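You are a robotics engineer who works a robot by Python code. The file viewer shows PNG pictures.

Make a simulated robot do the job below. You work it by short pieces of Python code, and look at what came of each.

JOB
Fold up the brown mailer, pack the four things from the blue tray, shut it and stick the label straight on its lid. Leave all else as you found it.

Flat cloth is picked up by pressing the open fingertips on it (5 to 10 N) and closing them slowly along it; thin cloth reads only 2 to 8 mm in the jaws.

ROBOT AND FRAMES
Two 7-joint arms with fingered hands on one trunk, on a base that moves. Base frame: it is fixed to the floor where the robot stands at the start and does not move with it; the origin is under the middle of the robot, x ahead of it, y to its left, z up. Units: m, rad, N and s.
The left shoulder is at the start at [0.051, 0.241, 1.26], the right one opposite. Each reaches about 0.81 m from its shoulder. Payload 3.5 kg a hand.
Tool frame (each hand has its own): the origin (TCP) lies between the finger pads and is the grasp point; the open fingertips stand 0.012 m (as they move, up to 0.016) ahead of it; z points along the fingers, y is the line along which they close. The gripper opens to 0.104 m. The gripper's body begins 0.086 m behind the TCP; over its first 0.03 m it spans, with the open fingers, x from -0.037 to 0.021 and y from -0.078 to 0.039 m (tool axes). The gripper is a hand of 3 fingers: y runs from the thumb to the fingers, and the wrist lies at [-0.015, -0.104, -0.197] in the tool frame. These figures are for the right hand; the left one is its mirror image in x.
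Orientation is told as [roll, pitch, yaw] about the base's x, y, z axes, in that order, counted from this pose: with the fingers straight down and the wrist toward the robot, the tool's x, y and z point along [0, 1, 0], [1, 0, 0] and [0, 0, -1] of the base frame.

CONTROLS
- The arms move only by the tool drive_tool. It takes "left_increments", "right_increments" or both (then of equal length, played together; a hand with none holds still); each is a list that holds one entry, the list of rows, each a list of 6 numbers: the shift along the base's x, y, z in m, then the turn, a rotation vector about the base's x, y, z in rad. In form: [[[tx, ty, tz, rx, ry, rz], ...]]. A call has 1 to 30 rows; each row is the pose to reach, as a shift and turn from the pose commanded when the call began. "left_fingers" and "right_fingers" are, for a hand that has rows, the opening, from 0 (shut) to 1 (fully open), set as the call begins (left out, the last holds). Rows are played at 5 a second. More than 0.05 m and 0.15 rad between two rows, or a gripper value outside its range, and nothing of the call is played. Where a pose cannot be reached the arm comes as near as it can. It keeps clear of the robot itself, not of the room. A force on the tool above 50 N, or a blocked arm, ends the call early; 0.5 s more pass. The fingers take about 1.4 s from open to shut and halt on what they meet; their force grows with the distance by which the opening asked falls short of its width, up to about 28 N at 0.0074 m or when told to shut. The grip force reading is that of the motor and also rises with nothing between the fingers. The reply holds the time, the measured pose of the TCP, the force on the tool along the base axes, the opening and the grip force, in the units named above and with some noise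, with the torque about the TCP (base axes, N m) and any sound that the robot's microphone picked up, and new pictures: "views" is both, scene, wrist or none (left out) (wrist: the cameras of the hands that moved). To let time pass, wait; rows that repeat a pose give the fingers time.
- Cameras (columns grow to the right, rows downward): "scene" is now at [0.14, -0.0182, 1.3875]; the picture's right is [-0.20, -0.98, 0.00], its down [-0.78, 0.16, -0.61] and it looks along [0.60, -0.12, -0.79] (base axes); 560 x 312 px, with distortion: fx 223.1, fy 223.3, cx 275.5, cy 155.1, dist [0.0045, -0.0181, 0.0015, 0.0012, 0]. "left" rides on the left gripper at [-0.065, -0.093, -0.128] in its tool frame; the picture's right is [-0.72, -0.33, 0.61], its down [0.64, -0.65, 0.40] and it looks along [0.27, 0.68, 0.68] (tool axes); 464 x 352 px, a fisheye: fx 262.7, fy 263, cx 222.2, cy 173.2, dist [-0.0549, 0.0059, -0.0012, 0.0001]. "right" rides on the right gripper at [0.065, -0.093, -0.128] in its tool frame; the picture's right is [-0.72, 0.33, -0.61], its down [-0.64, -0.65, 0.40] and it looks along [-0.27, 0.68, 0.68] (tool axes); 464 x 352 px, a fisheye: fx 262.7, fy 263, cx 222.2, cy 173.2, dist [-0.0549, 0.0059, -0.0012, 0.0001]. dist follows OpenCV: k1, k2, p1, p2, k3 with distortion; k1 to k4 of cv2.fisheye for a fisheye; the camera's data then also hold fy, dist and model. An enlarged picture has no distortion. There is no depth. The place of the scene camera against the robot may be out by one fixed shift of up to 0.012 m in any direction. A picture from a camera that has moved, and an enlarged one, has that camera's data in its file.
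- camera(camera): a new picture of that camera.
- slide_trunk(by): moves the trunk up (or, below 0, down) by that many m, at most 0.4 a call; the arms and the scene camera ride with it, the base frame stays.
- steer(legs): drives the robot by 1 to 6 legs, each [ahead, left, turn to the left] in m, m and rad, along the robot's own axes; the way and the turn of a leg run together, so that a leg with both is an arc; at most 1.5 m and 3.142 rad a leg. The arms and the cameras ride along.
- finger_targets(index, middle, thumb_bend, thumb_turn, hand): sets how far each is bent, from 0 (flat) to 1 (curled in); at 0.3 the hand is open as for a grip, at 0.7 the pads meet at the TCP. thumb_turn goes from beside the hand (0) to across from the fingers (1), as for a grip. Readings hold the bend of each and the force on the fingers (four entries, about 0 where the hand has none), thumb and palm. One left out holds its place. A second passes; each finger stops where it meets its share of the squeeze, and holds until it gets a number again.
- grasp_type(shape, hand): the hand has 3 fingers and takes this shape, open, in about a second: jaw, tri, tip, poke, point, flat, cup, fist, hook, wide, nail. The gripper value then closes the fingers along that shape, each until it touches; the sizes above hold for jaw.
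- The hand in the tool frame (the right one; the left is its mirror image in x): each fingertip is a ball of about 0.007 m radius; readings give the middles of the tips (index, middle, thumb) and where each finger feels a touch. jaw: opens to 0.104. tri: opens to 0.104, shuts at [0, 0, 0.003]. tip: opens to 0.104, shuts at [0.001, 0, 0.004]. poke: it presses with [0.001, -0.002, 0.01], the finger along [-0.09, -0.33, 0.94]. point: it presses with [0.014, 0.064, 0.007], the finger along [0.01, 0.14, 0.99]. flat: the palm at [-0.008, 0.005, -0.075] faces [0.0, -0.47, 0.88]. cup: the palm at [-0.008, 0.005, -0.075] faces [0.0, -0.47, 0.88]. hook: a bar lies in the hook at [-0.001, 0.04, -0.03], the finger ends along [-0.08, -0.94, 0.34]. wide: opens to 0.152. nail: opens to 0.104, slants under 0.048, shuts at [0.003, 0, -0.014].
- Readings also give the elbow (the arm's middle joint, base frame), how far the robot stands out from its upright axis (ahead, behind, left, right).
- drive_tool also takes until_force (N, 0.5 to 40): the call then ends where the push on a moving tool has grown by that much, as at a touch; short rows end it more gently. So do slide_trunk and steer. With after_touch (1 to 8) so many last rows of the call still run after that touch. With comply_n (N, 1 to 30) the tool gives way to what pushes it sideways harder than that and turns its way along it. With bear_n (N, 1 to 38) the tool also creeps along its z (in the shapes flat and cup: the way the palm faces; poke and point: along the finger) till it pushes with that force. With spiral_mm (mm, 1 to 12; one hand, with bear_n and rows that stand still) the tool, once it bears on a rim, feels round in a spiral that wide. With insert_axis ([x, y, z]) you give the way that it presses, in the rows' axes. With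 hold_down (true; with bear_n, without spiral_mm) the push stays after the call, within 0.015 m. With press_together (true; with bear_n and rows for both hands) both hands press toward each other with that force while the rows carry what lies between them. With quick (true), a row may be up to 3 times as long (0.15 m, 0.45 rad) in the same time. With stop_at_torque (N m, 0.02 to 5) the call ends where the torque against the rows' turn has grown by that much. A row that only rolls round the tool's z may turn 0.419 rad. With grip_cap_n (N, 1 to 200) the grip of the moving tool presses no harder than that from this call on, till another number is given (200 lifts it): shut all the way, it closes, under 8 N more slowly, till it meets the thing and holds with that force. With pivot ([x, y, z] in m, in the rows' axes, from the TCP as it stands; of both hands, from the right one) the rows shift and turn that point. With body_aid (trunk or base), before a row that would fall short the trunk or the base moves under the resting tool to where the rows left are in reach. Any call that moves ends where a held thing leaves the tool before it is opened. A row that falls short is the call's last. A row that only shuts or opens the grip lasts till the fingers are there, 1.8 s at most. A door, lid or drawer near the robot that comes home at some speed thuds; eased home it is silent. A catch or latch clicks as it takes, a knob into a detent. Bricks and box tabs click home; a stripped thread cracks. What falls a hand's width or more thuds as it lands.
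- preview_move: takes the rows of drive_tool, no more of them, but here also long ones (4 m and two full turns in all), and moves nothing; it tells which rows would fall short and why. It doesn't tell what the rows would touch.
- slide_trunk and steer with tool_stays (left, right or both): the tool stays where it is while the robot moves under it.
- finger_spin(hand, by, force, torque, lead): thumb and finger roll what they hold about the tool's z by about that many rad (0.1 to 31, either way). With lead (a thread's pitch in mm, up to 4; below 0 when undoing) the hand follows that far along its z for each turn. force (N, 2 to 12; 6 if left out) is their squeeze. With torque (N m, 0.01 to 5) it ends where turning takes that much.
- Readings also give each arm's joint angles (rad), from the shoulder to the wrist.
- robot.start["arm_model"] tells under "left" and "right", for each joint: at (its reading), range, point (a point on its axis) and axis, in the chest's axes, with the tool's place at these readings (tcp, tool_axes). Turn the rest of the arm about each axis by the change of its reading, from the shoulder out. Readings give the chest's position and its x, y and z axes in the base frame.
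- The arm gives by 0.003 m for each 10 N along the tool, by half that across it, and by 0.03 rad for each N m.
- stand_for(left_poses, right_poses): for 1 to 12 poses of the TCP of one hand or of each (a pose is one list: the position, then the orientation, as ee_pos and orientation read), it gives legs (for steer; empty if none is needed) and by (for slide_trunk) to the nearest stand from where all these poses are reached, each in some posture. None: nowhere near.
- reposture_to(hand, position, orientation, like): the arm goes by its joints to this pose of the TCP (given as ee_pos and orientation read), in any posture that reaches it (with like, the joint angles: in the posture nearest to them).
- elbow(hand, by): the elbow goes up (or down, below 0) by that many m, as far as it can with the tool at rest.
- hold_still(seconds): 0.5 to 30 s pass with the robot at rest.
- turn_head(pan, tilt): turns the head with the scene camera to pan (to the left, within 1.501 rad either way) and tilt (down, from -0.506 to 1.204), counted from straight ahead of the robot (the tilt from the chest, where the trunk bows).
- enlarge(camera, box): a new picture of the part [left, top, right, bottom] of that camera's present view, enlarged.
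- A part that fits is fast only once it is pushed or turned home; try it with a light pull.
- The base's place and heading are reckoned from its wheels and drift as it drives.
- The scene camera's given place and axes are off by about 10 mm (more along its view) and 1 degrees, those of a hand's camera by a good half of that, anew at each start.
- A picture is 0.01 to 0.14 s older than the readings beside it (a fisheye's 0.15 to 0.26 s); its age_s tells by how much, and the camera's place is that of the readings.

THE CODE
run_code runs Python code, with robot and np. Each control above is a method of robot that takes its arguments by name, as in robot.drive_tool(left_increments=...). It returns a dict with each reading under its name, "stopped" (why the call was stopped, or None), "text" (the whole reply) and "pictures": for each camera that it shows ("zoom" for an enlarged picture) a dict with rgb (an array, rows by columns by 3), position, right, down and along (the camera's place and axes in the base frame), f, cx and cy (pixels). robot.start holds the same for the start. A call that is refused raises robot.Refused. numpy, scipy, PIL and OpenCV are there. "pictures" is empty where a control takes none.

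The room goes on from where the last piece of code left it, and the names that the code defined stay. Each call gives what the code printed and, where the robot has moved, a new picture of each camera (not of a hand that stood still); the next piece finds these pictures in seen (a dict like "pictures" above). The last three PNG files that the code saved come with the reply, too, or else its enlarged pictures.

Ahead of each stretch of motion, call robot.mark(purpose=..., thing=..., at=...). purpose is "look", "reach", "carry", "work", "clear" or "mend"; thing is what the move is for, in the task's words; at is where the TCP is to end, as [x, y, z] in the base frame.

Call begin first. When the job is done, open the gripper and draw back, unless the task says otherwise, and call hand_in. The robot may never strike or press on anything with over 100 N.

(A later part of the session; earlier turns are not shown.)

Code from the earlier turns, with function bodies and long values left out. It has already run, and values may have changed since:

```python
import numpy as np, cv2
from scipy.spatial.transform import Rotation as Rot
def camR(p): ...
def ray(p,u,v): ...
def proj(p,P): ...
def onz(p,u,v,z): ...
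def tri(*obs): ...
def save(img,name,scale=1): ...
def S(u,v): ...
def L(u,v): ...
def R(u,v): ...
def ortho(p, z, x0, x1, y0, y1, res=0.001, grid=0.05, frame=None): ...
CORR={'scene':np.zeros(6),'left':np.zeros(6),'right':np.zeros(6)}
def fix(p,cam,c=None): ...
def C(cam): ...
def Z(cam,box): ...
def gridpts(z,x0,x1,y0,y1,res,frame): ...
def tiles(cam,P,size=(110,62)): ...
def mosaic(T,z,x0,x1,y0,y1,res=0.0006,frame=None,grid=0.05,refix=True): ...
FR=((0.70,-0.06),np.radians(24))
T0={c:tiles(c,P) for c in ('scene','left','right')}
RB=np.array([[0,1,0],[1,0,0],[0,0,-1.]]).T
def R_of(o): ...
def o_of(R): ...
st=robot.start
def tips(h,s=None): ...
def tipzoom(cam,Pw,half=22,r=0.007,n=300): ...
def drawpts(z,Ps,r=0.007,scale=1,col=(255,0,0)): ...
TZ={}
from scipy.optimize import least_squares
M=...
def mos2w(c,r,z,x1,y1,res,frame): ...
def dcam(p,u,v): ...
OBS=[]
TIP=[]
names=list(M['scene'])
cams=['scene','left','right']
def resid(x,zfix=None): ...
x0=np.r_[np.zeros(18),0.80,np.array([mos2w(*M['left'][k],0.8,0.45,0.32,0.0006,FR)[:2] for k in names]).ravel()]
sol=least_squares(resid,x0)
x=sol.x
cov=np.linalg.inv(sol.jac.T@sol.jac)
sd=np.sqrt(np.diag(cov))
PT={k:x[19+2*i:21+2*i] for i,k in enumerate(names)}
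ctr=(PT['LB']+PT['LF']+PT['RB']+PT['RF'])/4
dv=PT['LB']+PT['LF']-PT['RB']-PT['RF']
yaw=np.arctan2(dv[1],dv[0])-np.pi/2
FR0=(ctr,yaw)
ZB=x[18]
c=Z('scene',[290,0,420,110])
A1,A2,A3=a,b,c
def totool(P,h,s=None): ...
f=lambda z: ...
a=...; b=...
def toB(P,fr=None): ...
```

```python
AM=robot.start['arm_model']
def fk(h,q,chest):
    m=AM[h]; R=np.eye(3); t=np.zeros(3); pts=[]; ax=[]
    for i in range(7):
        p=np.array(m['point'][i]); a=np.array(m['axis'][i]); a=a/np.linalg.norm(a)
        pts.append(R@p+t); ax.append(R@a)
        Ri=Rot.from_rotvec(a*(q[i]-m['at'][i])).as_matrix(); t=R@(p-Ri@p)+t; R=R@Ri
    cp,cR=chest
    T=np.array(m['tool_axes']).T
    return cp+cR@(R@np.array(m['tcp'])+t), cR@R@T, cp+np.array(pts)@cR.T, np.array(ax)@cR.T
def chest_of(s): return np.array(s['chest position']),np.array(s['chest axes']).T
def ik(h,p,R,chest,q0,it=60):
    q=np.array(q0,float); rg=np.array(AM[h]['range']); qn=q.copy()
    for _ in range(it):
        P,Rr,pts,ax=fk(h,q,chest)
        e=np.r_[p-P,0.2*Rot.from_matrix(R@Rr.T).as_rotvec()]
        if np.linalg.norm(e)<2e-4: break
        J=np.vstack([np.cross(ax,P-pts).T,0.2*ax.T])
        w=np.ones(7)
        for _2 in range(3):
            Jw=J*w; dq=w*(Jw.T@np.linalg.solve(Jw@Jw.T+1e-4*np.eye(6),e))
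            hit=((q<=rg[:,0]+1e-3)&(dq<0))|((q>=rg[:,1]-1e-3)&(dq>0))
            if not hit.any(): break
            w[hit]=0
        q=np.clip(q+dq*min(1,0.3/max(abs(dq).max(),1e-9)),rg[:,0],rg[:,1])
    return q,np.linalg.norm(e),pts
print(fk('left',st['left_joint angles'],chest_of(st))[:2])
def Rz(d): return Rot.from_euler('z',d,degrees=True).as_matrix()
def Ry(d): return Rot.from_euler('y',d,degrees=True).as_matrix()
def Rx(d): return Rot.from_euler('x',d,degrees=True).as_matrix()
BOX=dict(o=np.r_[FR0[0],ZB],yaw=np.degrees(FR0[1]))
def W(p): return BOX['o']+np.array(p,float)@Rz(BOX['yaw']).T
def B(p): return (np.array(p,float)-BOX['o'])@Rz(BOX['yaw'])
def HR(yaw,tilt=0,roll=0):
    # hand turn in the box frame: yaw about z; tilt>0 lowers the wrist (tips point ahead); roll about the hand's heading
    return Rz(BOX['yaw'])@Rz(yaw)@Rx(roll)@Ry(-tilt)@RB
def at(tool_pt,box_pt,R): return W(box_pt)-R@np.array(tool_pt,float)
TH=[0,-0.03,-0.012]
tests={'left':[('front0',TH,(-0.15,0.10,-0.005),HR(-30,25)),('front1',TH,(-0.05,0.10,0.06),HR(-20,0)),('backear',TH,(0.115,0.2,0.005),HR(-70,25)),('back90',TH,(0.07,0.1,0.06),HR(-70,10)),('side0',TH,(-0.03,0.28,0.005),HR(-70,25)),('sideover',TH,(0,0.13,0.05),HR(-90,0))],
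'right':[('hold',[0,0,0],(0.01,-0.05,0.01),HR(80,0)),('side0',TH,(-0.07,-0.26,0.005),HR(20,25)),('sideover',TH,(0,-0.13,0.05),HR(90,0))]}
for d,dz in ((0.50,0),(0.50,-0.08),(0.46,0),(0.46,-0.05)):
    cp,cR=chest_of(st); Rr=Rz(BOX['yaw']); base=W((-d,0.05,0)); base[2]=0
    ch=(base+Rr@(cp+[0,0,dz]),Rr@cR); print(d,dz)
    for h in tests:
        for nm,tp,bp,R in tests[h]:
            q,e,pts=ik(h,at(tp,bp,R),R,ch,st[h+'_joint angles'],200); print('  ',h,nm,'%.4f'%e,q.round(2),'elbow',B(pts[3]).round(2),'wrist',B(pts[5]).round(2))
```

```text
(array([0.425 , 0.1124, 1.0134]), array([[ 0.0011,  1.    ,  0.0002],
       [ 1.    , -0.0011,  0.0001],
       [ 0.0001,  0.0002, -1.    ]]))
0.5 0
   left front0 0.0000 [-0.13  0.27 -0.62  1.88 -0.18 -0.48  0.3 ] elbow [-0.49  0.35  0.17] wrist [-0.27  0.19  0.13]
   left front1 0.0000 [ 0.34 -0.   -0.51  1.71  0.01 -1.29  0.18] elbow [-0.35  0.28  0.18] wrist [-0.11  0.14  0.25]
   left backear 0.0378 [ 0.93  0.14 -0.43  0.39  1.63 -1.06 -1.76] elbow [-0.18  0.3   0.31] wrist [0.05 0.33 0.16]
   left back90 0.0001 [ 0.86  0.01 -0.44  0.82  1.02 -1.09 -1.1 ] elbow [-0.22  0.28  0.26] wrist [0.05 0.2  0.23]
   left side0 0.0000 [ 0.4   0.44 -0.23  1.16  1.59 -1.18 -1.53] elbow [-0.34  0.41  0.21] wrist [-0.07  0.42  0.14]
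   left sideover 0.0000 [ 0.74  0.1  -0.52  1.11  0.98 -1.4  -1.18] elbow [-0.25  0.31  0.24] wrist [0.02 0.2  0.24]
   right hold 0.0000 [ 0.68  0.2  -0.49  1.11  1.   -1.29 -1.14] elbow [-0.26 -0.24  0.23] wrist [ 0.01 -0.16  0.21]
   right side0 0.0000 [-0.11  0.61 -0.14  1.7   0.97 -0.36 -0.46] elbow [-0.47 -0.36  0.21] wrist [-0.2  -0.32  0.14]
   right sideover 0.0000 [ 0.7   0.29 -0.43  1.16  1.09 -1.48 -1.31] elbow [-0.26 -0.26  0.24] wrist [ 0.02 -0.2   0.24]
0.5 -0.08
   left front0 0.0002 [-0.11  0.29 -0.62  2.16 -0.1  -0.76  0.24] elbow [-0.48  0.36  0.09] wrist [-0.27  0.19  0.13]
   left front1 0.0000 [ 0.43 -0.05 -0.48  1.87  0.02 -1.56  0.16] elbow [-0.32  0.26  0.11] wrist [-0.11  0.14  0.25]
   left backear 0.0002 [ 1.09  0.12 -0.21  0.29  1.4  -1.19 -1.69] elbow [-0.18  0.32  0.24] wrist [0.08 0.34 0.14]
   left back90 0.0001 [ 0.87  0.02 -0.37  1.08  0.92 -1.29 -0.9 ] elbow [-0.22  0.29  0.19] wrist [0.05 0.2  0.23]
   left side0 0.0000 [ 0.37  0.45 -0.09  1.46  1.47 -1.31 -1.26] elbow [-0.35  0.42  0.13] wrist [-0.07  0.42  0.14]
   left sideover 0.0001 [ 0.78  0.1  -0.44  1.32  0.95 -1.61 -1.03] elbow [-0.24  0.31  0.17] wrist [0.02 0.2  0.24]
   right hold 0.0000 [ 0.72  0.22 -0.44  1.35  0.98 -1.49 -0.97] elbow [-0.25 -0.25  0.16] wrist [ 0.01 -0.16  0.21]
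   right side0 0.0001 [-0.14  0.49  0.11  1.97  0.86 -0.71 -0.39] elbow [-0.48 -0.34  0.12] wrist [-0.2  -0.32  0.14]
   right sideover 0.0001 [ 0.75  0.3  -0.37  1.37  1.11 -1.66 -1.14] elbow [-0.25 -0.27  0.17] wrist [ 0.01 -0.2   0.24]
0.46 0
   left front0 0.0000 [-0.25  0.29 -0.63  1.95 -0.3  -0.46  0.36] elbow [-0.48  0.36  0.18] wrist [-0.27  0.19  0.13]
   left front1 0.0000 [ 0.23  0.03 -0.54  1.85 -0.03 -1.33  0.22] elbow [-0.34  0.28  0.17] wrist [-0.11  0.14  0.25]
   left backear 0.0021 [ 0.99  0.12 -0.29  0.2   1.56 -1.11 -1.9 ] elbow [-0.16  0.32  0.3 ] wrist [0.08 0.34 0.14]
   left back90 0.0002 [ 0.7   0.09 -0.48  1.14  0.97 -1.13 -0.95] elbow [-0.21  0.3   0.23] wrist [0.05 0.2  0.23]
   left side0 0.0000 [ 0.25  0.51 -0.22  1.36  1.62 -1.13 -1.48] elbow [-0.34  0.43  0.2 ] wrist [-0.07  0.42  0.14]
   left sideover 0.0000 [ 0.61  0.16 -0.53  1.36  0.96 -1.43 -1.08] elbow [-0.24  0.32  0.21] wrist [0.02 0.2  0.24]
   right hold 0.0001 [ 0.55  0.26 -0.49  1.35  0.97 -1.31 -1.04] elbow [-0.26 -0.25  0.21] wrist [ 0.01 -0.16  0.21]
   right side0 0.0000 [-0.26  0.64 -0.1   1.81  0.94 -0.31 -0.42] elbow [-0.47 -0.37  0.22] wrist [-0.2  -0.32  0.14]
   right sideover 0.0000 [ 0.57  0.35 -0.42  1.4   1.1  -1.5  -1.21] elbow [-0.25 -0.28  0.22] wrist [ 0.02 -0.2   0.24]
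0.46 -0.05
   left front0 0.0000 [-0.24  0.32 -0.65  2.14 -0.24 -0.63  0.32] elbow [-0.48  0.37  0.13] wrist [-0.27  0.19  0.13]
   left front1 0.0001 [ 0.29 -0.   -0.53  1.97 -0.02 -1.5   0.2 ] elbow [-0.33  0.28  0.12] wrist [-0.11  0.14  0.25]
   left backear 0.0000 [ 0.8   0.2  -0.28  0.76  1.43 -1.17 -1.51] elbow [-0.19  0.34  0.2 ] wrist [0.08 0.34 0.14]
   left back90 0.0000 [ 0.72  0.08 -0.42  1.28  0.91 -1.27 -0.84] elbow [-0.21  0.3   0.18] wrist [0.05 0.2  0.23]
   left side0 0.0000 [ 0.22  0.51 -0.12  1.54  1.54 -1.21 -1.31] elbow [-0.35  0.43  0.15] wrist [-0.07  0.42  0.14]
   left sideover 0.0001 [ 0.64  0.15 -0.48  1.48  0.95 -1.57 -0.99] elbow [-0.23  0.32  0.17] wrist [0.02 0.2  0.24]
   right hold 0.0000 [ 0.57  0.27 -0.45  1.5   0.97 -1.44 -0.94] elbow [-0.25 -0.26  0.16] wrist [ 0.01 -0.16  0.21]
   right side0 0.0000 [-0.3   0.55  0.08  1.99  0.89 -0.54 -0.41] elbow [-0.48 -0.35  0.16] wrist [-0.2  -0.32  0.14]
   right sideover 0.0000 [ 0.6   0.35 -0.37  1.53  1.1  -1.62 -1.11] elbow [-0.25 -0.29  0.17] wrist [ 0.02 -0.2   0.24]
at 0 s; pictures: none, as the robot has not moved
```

```python
def leg_to(xy,heading,s):
    x,y,h=s['robot x, y, heading']; th=heading-h; c,sn=np.cos(h),np.sin(h)
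    d=np.array([c*(xy[0]-x)+sn*(xy[1]-y),-sn*(xy[0]-x)+c*(xy[1]-y)])
    if abs(th)>1e-4:
        V=np.array([[np.sin(th),-(1-np.cos(th))],[1-np.cos(th),np.sin(th)]])/th; d=np.linalg.solve(V,d)
    return [float(d[0]),float(d[1]),float(th)]
tgt=W((-0.46,0.05,0)); leg=leg_to(tgt,np.radians(BOX['yaw']),st); print(tgt,leg)
robot.mark(purpose='reach',thing='brown mailer',at=[float(v) for v in W((-0.04,-0.17,0.17))])
st=robot.steer(legs=[leg]); print(st['text'])
st=robot.slide_trunk(by=-0.05); print(st['text'])
```

```text
[ 0.2595 -0.2083  0.7991] [0.20969375903360618, -0.2647435326803796, 0.42864182468365253]
t: 2.5
left_ee_pos: [0.5919, 0.0692, 1.0118]
left_orientation: [-0.001, 0.0, 0.428]
left_contact_force: [-0.2, 1.0, 0.4]
left_wrist_torque: [0.02, 0.05, 0.03]
left_gripper_width: 0.1035
left_grip_force: 0.0
left_shape: jaw
left_bend: [0.3, 0.3, 0.3, 0.97]
left_finger forces: [0.0, 0.0, 0.0, 0.1, 0.0, 0.0]
left_fingertips: [[-0.0056, 0.0573, 0.0021], [0.0107, 0.0588, 0.004], [-0.0004, -0.0586, 0.0025]]
left_joint angles: [0.428, -0.058, -0.414, 2.276, -0.19, -2.009, 0.3]
left_elbow: [0.3238, 0.0558, 0.9849]
right_ee_pos: [0.7244, -0.238, 1.0148]
right_orientation: [0.001, 0.0, 0.428]
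right_contact_force: [0.1, 0.0, 0.0]
right_wrist_torque: [0.0, 0.02, -0.02]
right_gripper_width: 0.1036
right_grip_force: 0.1
right_shape: jaw
right_bend: [0.3, 0.3, 0.3, 0.97]
right_finger forces: [0.0, 0.0, 0.0, 0.0, 0.1, 0.0]
right_fingertips: [[0.006, 0.058, 0.003], [-0.011, 0.0588, 0.0042], [0.0005, -0.0588, 0.0017]]
right_joint angles: [0.377, 0.215, -0.129, 2.393, 0.169, -2.002, 0.269]
right_elbow: [0.5255, -0.4178, 0.9827]
trunk travel left (down, up): [-0.355, 0.399]
robot x, y, heading: [0.2513, -0.2087, 0.426]
stands out: [0.502, 0.24, 0.296, 0.358]
chest position: [0.2816, -0.1968, 1.26]
chest axes: [[0.9067, 0.4126, -0.0877], [-0.4142, 0.9102, 0.0002], [0.0799, 0.0361, 0.9961]]
head pan, tilt: [-0.201, 0.915]
t: 3.8
left_ee_pos: [0.5926, 0.0689, 0.962]
left_orientation: [-0.001, 0.0, 0.428]
left_contact_force: [-0.8, 0.7, 0.0]
left_wrist_torque: [0.0, 0.02, -0.02]
left_gripper_width: 0.1035
left_grip_force: 0.2
left_shape: jaw
left_bend: [0.3, 0.3, 0.3, 0.97]
left_finger forces: [0.0, 0.1, 0.0, 0.0, 0.1, 0.0]
left_fingertips: [[-0.0056, 0.0573, 0.0021], [0.0107, 0.0588, 0.004], [-0.0004, -0.0586, 0.0025]]
left_joint angles: [0.4, -0.15, -0.38, 2.323, -0.295, -2.007, 0.185]
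left_elbow: [0.3296, 0.0292, 0.9311]
right_ee_pos: [0.7231, -0.2369, 0.9643]
right_orientation: [0.001, 0.0, 0.428]
right_contact_force: [0.3, 0.3, -0.3]
right_wrist_torque: [-0.01, 0.02, 0.01]
right_gripper_width: 0.1036
right_grip_force: 0.0
right_shape: jaw
right_bend: [0.3, 0.3, 0.3, 0.97]
right_finger forces: [0.0, 0.1, 0.0, 0.0, 0.0, 0.0]
right_fingertips: [[0.006, 0.058, 0.003], [-0.011, 0.0588, 0.0042], [0.0005, -0.0588, 0.0017]]
right_joint angles: [0.396, 0.283, -0.161, 2.442, 0.222, -2.009, 0.353]
right_elbow: [0.5407, -0.4301, 0.937]
trunk travel left (down, up): [-0.305, 0.449]
robot x, y, heading: [0.2516, -0.209, 0.426]
stands out: [0.501, 0.24, 0.301, 0.38]
chest position: [0.2914, -0.1929, 1.2118]
chest axes: [[0.9032, 0.4113, -0.1228], [-0.4144, 0.9101, 0.0], [0.1118, 0.0509, 0.9924]]
head pan, tilt: [-0.201, 0.915]
at 4 s; pictures: scene, right, left
```

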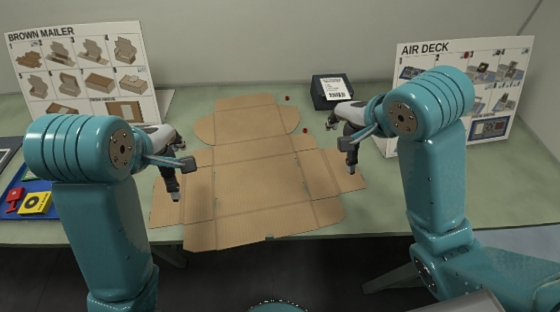

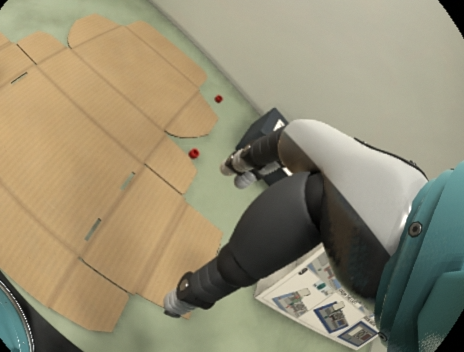

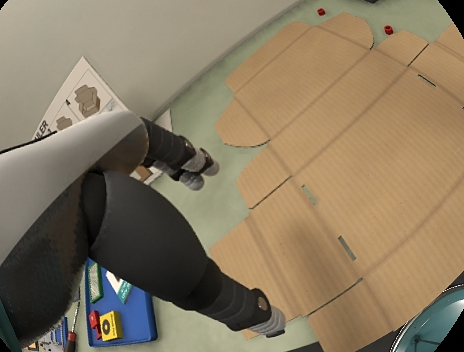

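```python
P,_=gridpts(ZB,-0.2,0.42,-0.32,0.32,0.02,FR0)
T1={c:tiles(c,P) for c in ('scene','left','right')}
for c,n in zip(T1,'abc'): save(mosaic(T1[c],ZB,-0.2,0.42,-0.32,0.32,0.0006,FR0,grid=0.05),n+'.png')
```

```text
at 4 s; pictures: a.png, b.png, c.png
```

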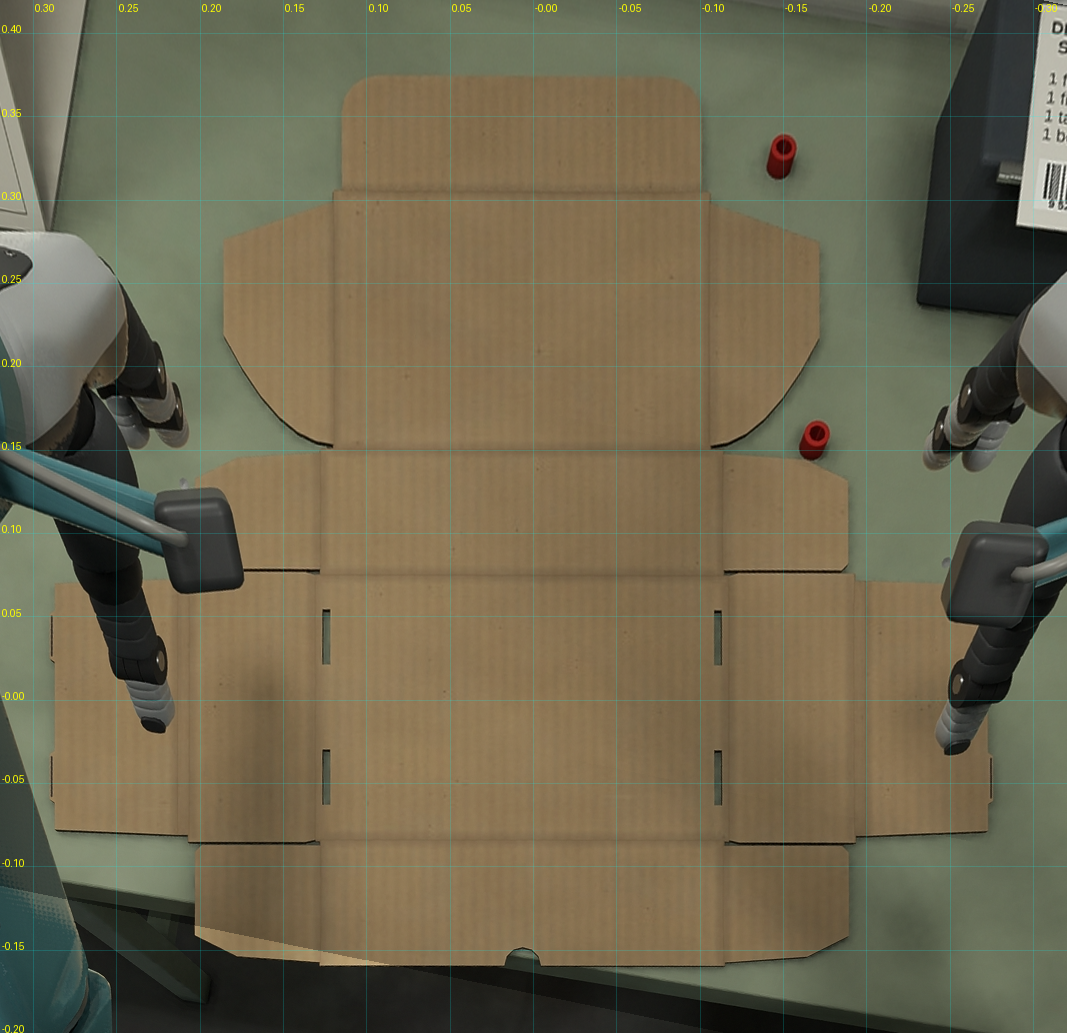

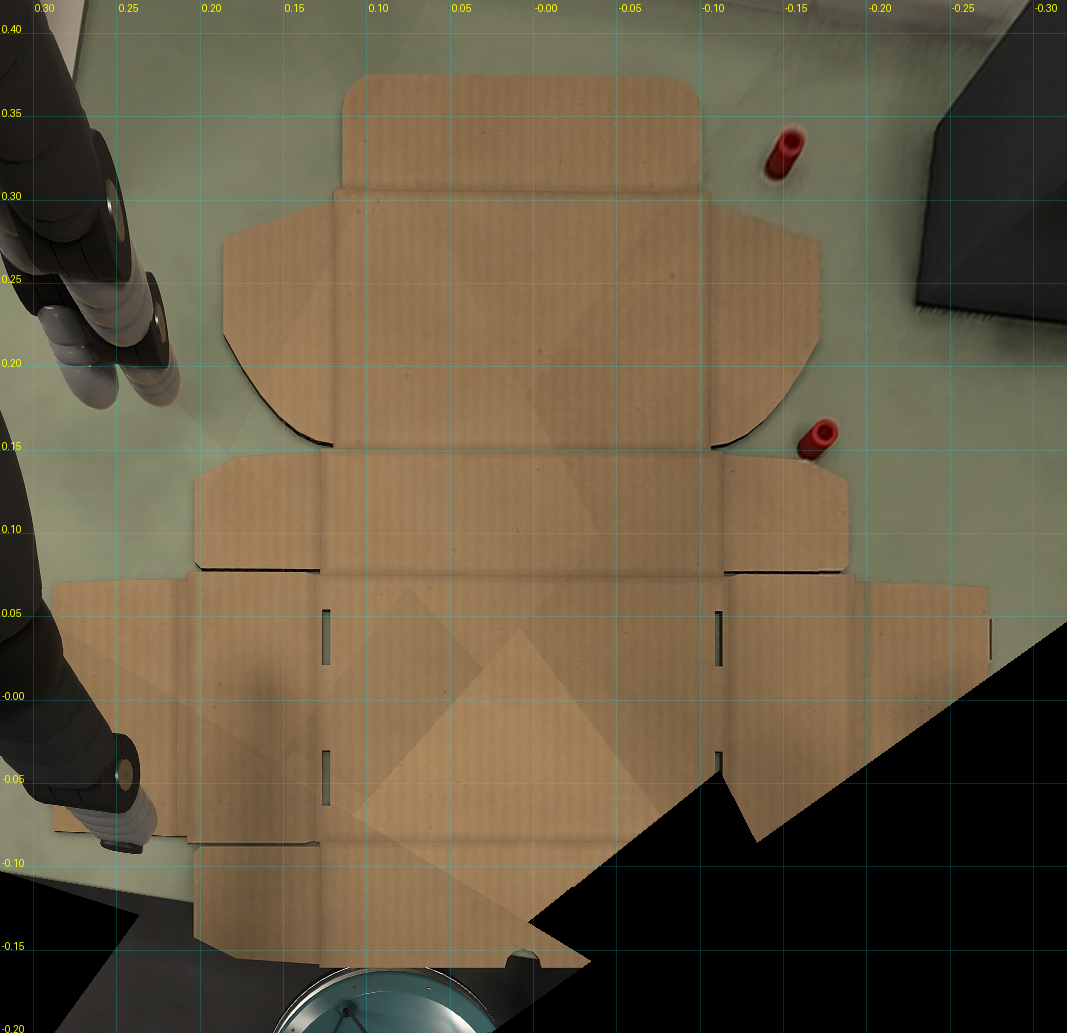

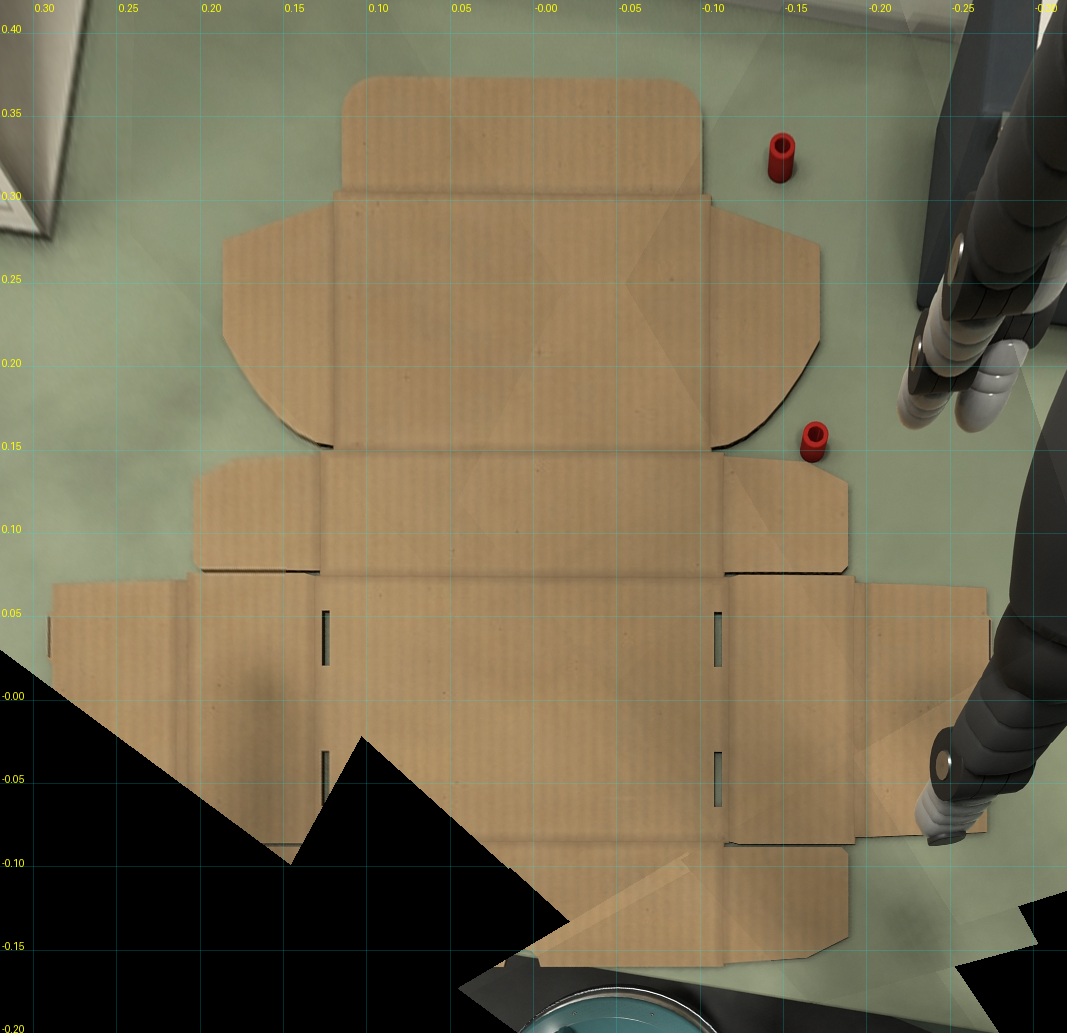

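```python
BOX['o']=W((-0.005,0.0067,0.0005)); BOX['yaw']-=0.1; print(BOX)
a=Z('scene',[5,20,165,130]); b=Z('scene',[80,85,165,133]); c=Z('left',[70,250,172,352])
PO=b
save(a['rgb'],'a.png',2); save(b['rgb'],'b.png',2); save(c['rgb'],'c.png',2)
```

```text
{'o': array([ 0.6911, -0.0577,  0.7996]), 'yaw': np.float64(24.573959036186007)}
at 4 s; pictures: a.png, b.png, c.png
```

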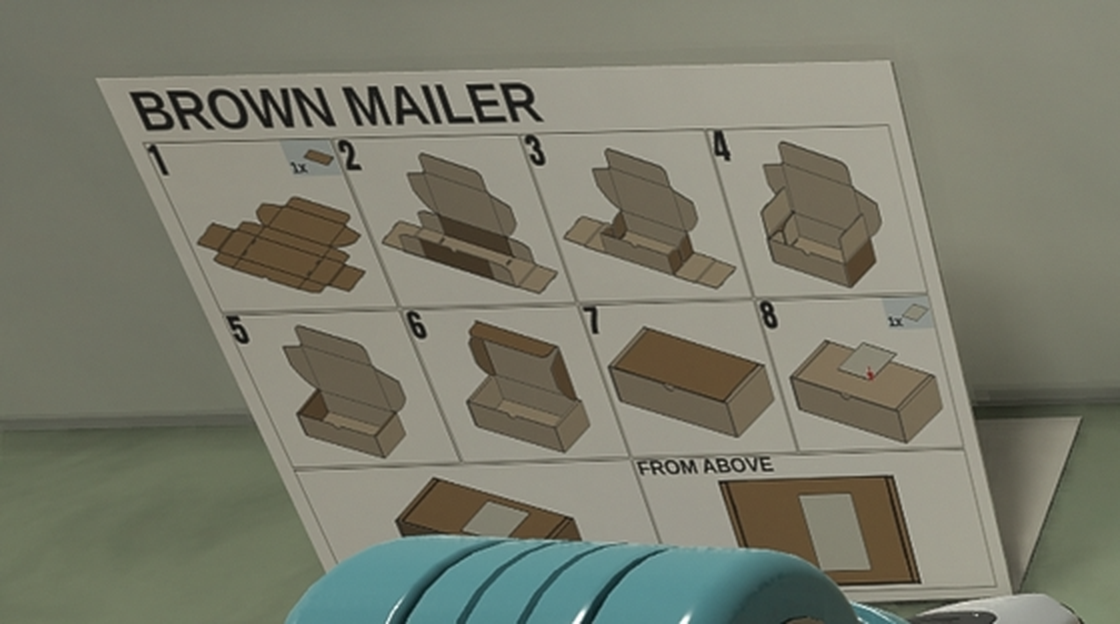

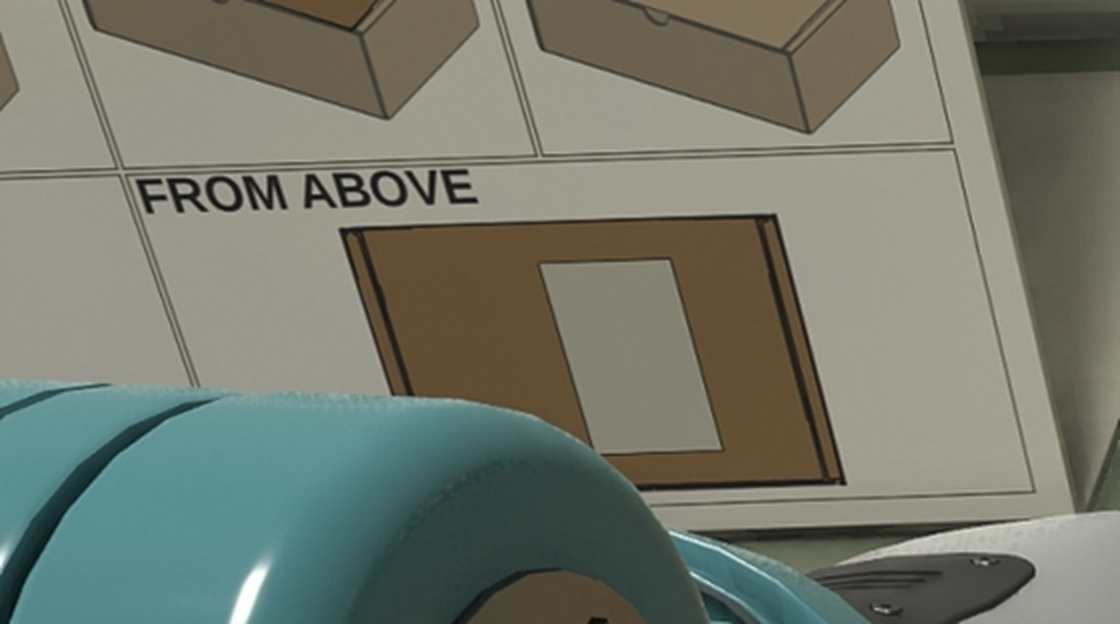

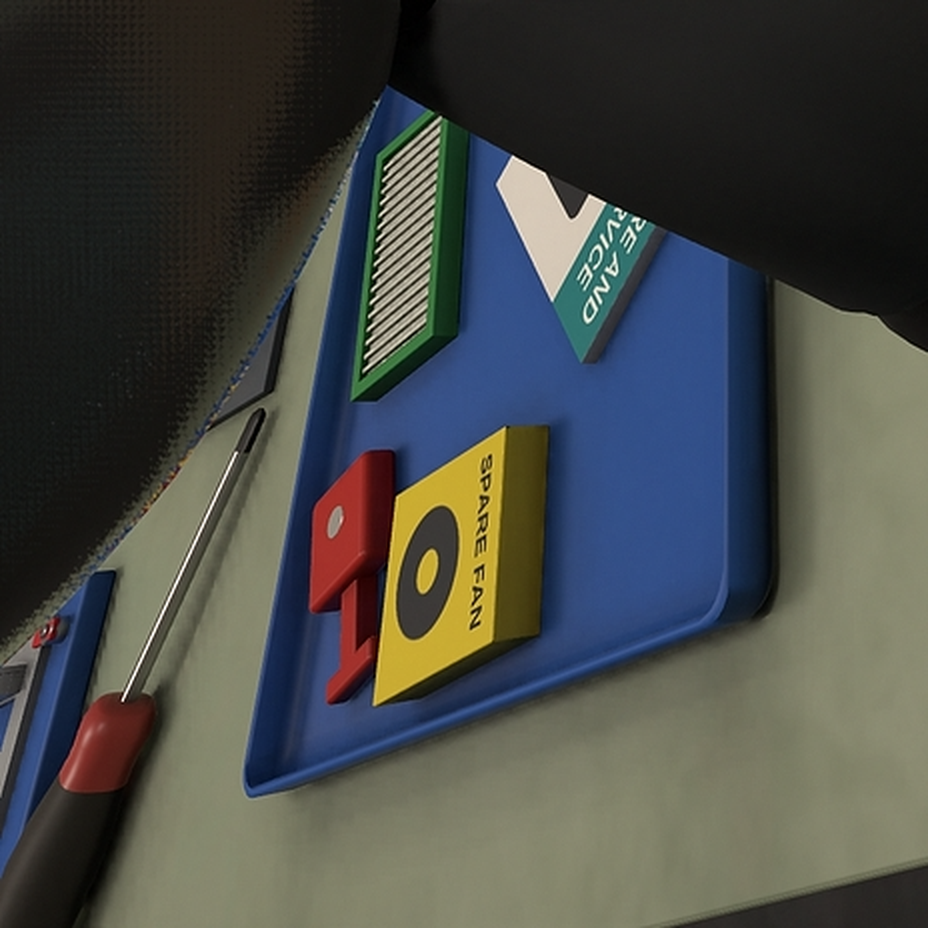

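```python
from scipy.spatial.transform import Slerp
from scipy.ndimage import gaussian_filter1d
def meas(h,s=None):
    s=s or st; return np.array(s[h+'_ee_pos'],float),R_of(s[h+'_orientation'])
CMD={h:meas(h) for h in ('left','right')}
def ang(Ra,Rb): return np.linalg.norm(Rot.from_matrix(Rb@Ra.T).as_rotvec())
def traj(h,vias,v=0.035,w=0.12,n=None,smooth=0.5,start=None,ease=True):
    pts=[start or CMD[h]]+list(vias)
    seg=[max(np.linalg.norm(b[0]-a[0])/(v[i] if np.ndim(v) else v),ang(a[1],b[1])/w,1e-4) for i,(a,b) in enumerate(zip(pts,pts[1:]))]
    s=np.r_[0,np.cumsum(seg)]; N=400; t=np.linspace(0,s[-1],N)
    P=np.stack([np.interp(t,s,[p[0][k] for p in pts]) for k in range(3)],1)
    if smooth and len(pts)>2:
        sg=smooth/(s[-1]/N); pad=min(N-1,int(4*sg)+1)
        Pe=np.vstack([2*P[0]-P[pad:0:-1],P,2*P[-1]-P[-2:-pad-2:-1]]); P=gaussian_filter1d(Pe,sg,axis=0)[pad:pad+N]
    sl=Slerp(s,Rot.from_matrix([p[1] for p in pts]))
    n=n or int(np.ceil(s[-1]+(1 if ease and s[-1]>2 else 0)))
    k=np.arange(1,n+1)/n
    if ease and n>3:
        wv=np.ones(n); wv[0]=wv[-1]=0.5; k=np.cumsum(wv)/wv.sum()
    out=[(np.array([np.interp(x*s[-1],t,P[:,j]) for j in range(3)]),sl(min(x*s[-1],s[-1])).as_matrix()) for x in k]
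    out[-1]=pts[-1]; return out
def rows_of(h,poses):
    p0,R0_=CMD[h]; return [[[float(x) for x in np.r_[p-p0,Rot.from_matrix(R@R0_.T).as_rotvec()]] for p,R in poses]]
def brief(s,hs=('left','right')):
    print('t',s['t'],'stopped:',s['stopped'])
    for h in hs:
        p,R=meas(h,s); print(' ',h,'tcpB',B(p),'err',(p-CMD[h][0])@Rz(BOX['yaw']),'%.3f'%ang(R,CMD[h][1]),'F',(np.array(s[h+'_contact_force'])@Rz(BOX['yaw'])).round(1),'w',s[h+'_gripper_width'],'g',s[h+'_grip_force'],'ff',s[h+'_finger forces'])
        print('     tipsB',B(tips(h,s)).round(4).tolist())
    known=('t:','left_','right_','trunk','robot x','stands','chest','head')
    for ln in s['text'].split('\n'):
        if (not ln.startswith(known)) or 'touch' in ln or 'mean' in ln: print('   |',ln)
def play(left=None,right=None,lf=None,rf=None,quiet=False,**kw):
    global st
    L_={'left':left,'right':right}; n=max(len(x) for x in L_.values() if x)
    a=dict(kw)
    for h,g in (('left',lf),('right',rf)):
        if L_[h] is None and g is not None: L_[h]=[CMD[h]]
        if L_[h]:
            L_[h]=list(L_[h])+[L_[h][-1]]*(n-len(L_[h])); a[h+'_increments']=rows_of(h,L_[h])
            if g is not None: a[h+'_fingers']=float(g)
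    st=robot.drive_tool(**a)
    for h in L_:
        if L_[h]: CMD[h]=L_[h][-1]
    if not quiet: brief(st,[h for h in L_])
    for h in L_:
        if not L_[h]: continue
        p,R=meas(h); F=np.array(st[h+'_contact_force'])
        if st['stopped'] or 'bear_n' in kw or 'comply_n' in kw or np.linalg.norm(p-CMD[h][0])>0.008 or ang(R,CMD[h][1])>0.06:
            z=R[:,2]; Fz=(F@z)*z; d=(Fz*0.0003+(F-Fz)*0.00015) if np.linalg.norm(F)>1.5 else 0
            CMD[h]=(p-d,CMD[h][1] if ang(R,CMD[h][1])<0.012 else R)
        elif np.linalg.norm(F)<1.5:
            CMD[h]=(0.6*CMD[h][0]+0.4*p,Rot.from_rotvec(0.4*Rot.from_matrix(R@CMD[h][1].T).as_rotvec()).as_matrix()@CMD[h][1])
    return st
def both(lv,rv,**kw):
    a=traj('left',lv,**kw); b=traj('right',rv,**kw); n=max(len(a),len(b))
    return dict(left=traj('left',lv,n=n,**kw),right=traj('right',rv,n=n,**kw))
def pv(left=None,right=None):
    a={}
    n=max(len(x) for x in (left,right) if x)
    for h,x in (('left',left),('right',right)):
        if x: a[h+'_increments']=rows_of(h,list(x)+[x[-1]]*(n-len(x)))
    r=robot.preview_move(**a); print('PREVIEW',n,'rows:',r['text'][:700]); return r
def mark(purpose,thing,pos): robot.mark(purpose=purpose,thing=thing,at=[float(x) for x in pos])
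RH=HR(80,0,0); 
print('wrist rel',(HR(80,0,0)@np.array([-0.015,-0.104,-0.197]))@Rz(BOX['yaw']),(HR(80,0,-15)@np.array([-0.015,-0.104,-0.197]))@Rz(BOX['yaw']))
RH=HR(85,0,-15); pH=W((0.012,-0.035,0.035))
RL=HR(-30,25); pL=at(TH,(-0.175,0.12,0.03),RL)
pl=both([(pL,RL)],[(pH,RH)])
pv(**pl)
```

```text
wrist rel [-0.0033 -0.105   0.197 ] [-0.054  -0.0961  0.1942]
PREVIEW 14 rows: every row is in reach
left fingertips at the last pose, as now bent (base frame): [[0.566, -0.035, 0.854], [0.569, -0.018, 0.853], [0.461, -0.019, 0.805]]
right fingertips at the last pose, as now bent (base frame): [[0.692, -0.032, 0.83], [0.708, -0.025, 0.833], [0.737, -0.14, 0.832]]
at 4 s; pictures: scene
```

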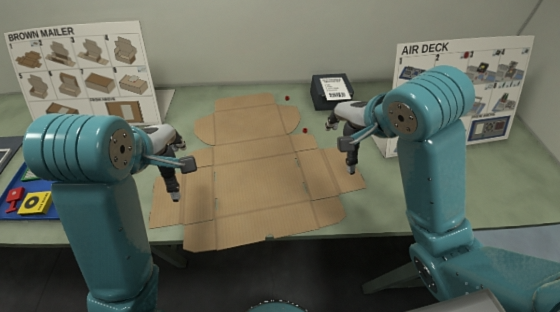

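```python
mark('reach','brown mailer front wall',pL)
st=robot.grasp_type(shape='nail',hand='left'); print(st['left_fingertips'],st['left_bend'],st['left_gripper_width'])
play(**pl,lf=0.40); print(st['left_fingertips'],st['left_bend'])
```

```text
[[-0.0011, 0.0578, 0.0029], [0.0087, -0.003, -0.0456], [-0.0004, -0.0586, 0.0025]] [0.31, 0.92, 0.3, 0.97] 0.1032
t 7.8 stopped: None
  left tcpB [-0.1484  0.1042  0.0326] err [-0.0013  0.0003  0.0008] 0.004 F [-0.2 -0.5 -0.2] w 0.042 g 0.0 ff [0.0, 0.0, 0.0, 0.1, 0.0, 0.1]
     tipsB [[-0.1319, 0.0932, 0.0571], [-0.163, 0.1228, 0.0735], [-0.1776, 0.1182, 0.0341]]
  right tcpB [ 0.0115 -0.0346  0.0336] err [-0.0005  0.0004 -0.0014] 0.002 F [ 1.6  0.4 -0.2] w 0.1036 g 0.0 ff [0.0, 0.1, 0.0, 0.0, 0.1, 0.1]
     tipsB [[0.0115, 0.0237, 0.0292], [0.0283, 0.023, 0.0325], [0.0064, -0.0931, 0.0317]]
   | left joints allow a turn about the tool's z of: [4.014, -0.175]
   | right joints allow a turn about the tool's z of: [1.222, -2.967]
[[-0.0012, 0.0283, -0.0139], [0.0087, -0.0027, -0.0464], [-0.0026, -0.0287, -0.015]] [0.64, 0.93, 0.41, 1.0]
at 8 s; pictures: scene, right, left
```

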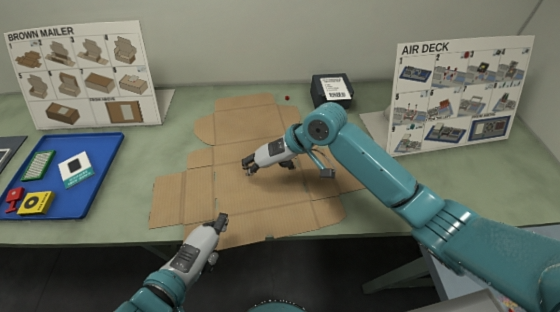

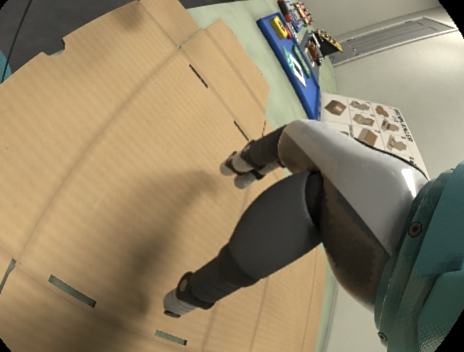

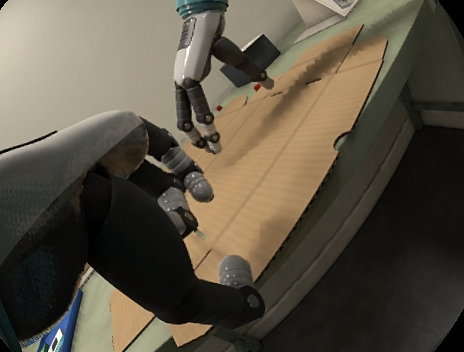

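```python
a=Z('left',[195,235,285,335]); b=Z('left',[160,20,290,170]); c=Z('right',[80,0,180,60]); d=Z('scene',[170,205,240,280]); e=Z('left',[140,130,230,240])
NA=a
save(np.hstack([drawpts(a,tips('left'),scale=1.4),drawpts(e,tips('left'),scale=1.4)]),'a.png'); save(drawpts(b,tips('right'),scale=2),'b.png'); 
print(c['rgb'].shape,d['rgb'].shape); save(np.hstack([c['rgb'][:312],d['rgb']]) if c['rgb'].shape[0]>=312 else d['rgb'],'c.png',1.3)
```

```text
(464, 464, 3) (312, 560, 3)
at 8 s; pictures: a.png, b.png, c.png
```

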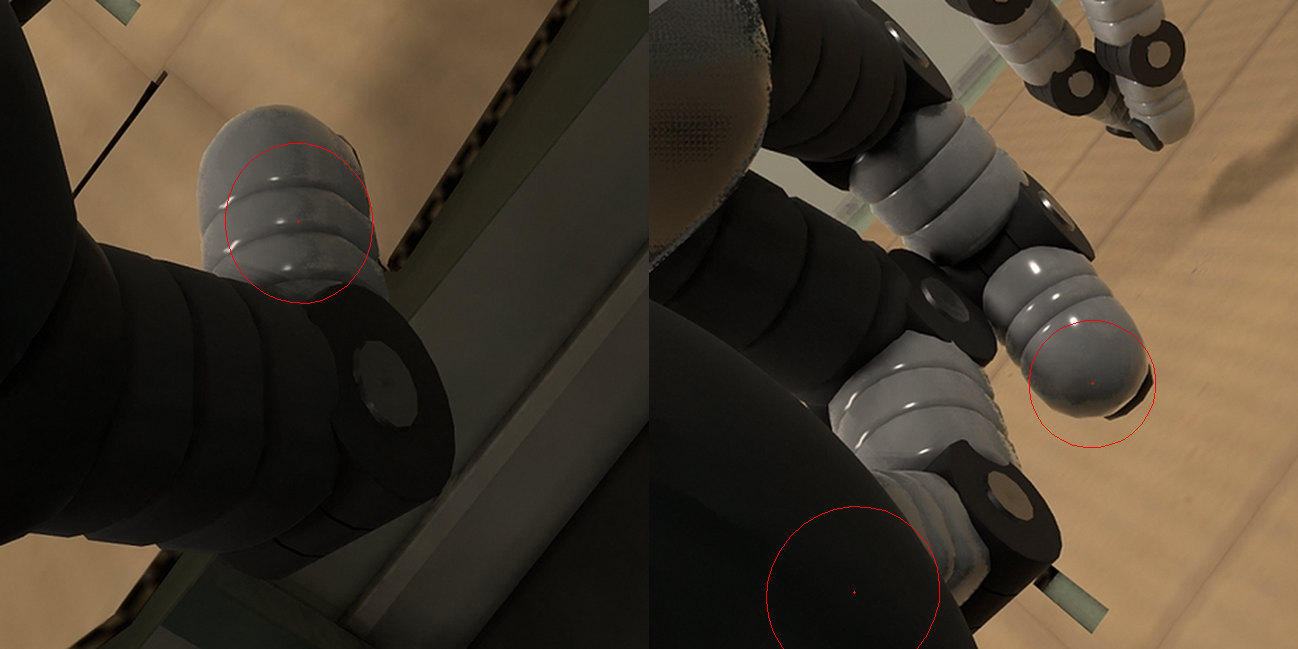

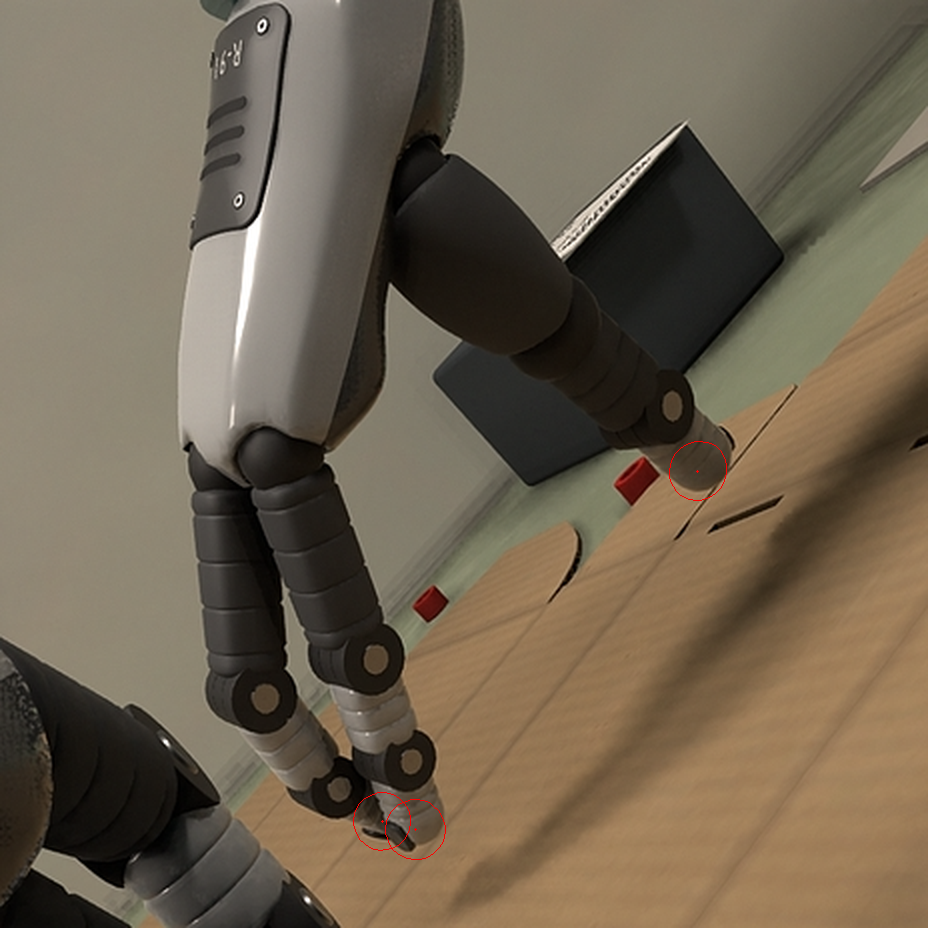

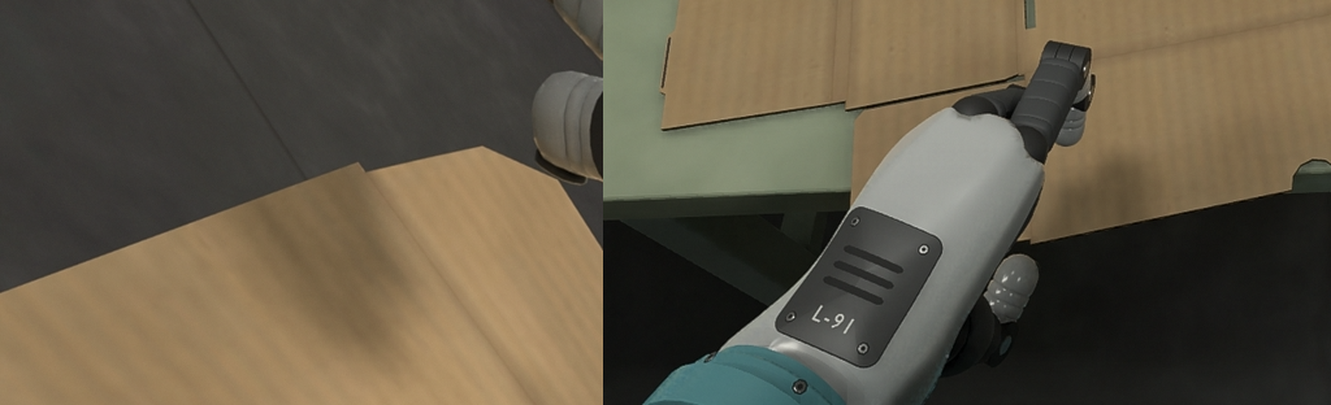

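```python
c=Z('right',[112,0,172,40]); d2=Z('scene',[196,232,232,272]); b2=Z('left',[195,120,230,160])
save(drawpts(c,tips('left'),scale=2),'a.png'); save(drawpts(d2,tips('left'),scale=2),'b.png'); save(b2['rgb'],'c.png',1.5)
X,e=tri((NA,387/1.4,383/1.4),(d,(1002-603)/1.3,347/1.3)); print('IP disc',totool(X,'left'),e)
X,e=tri((NA,280/1.4,185/1.4),(d,(1016-603)/1.3,276/1.3)); print('thumb ball',totool(X,'left'),e)
print(proj(C('right'),tips('left')))
```

```text
IP disc [-0.0086 -0.0482 -0.0258] [0.0017, 0.0017]
thumb ball [-0.0022 -0.0262 -0.018 ] [0.0015, 0.0015]
[[178.9844 -12.1439]
 [185.9525 -47.314 ]
 [145.8301 -32.31  ]]
at 8 s; pictures: a.png, b.png, c.png
```

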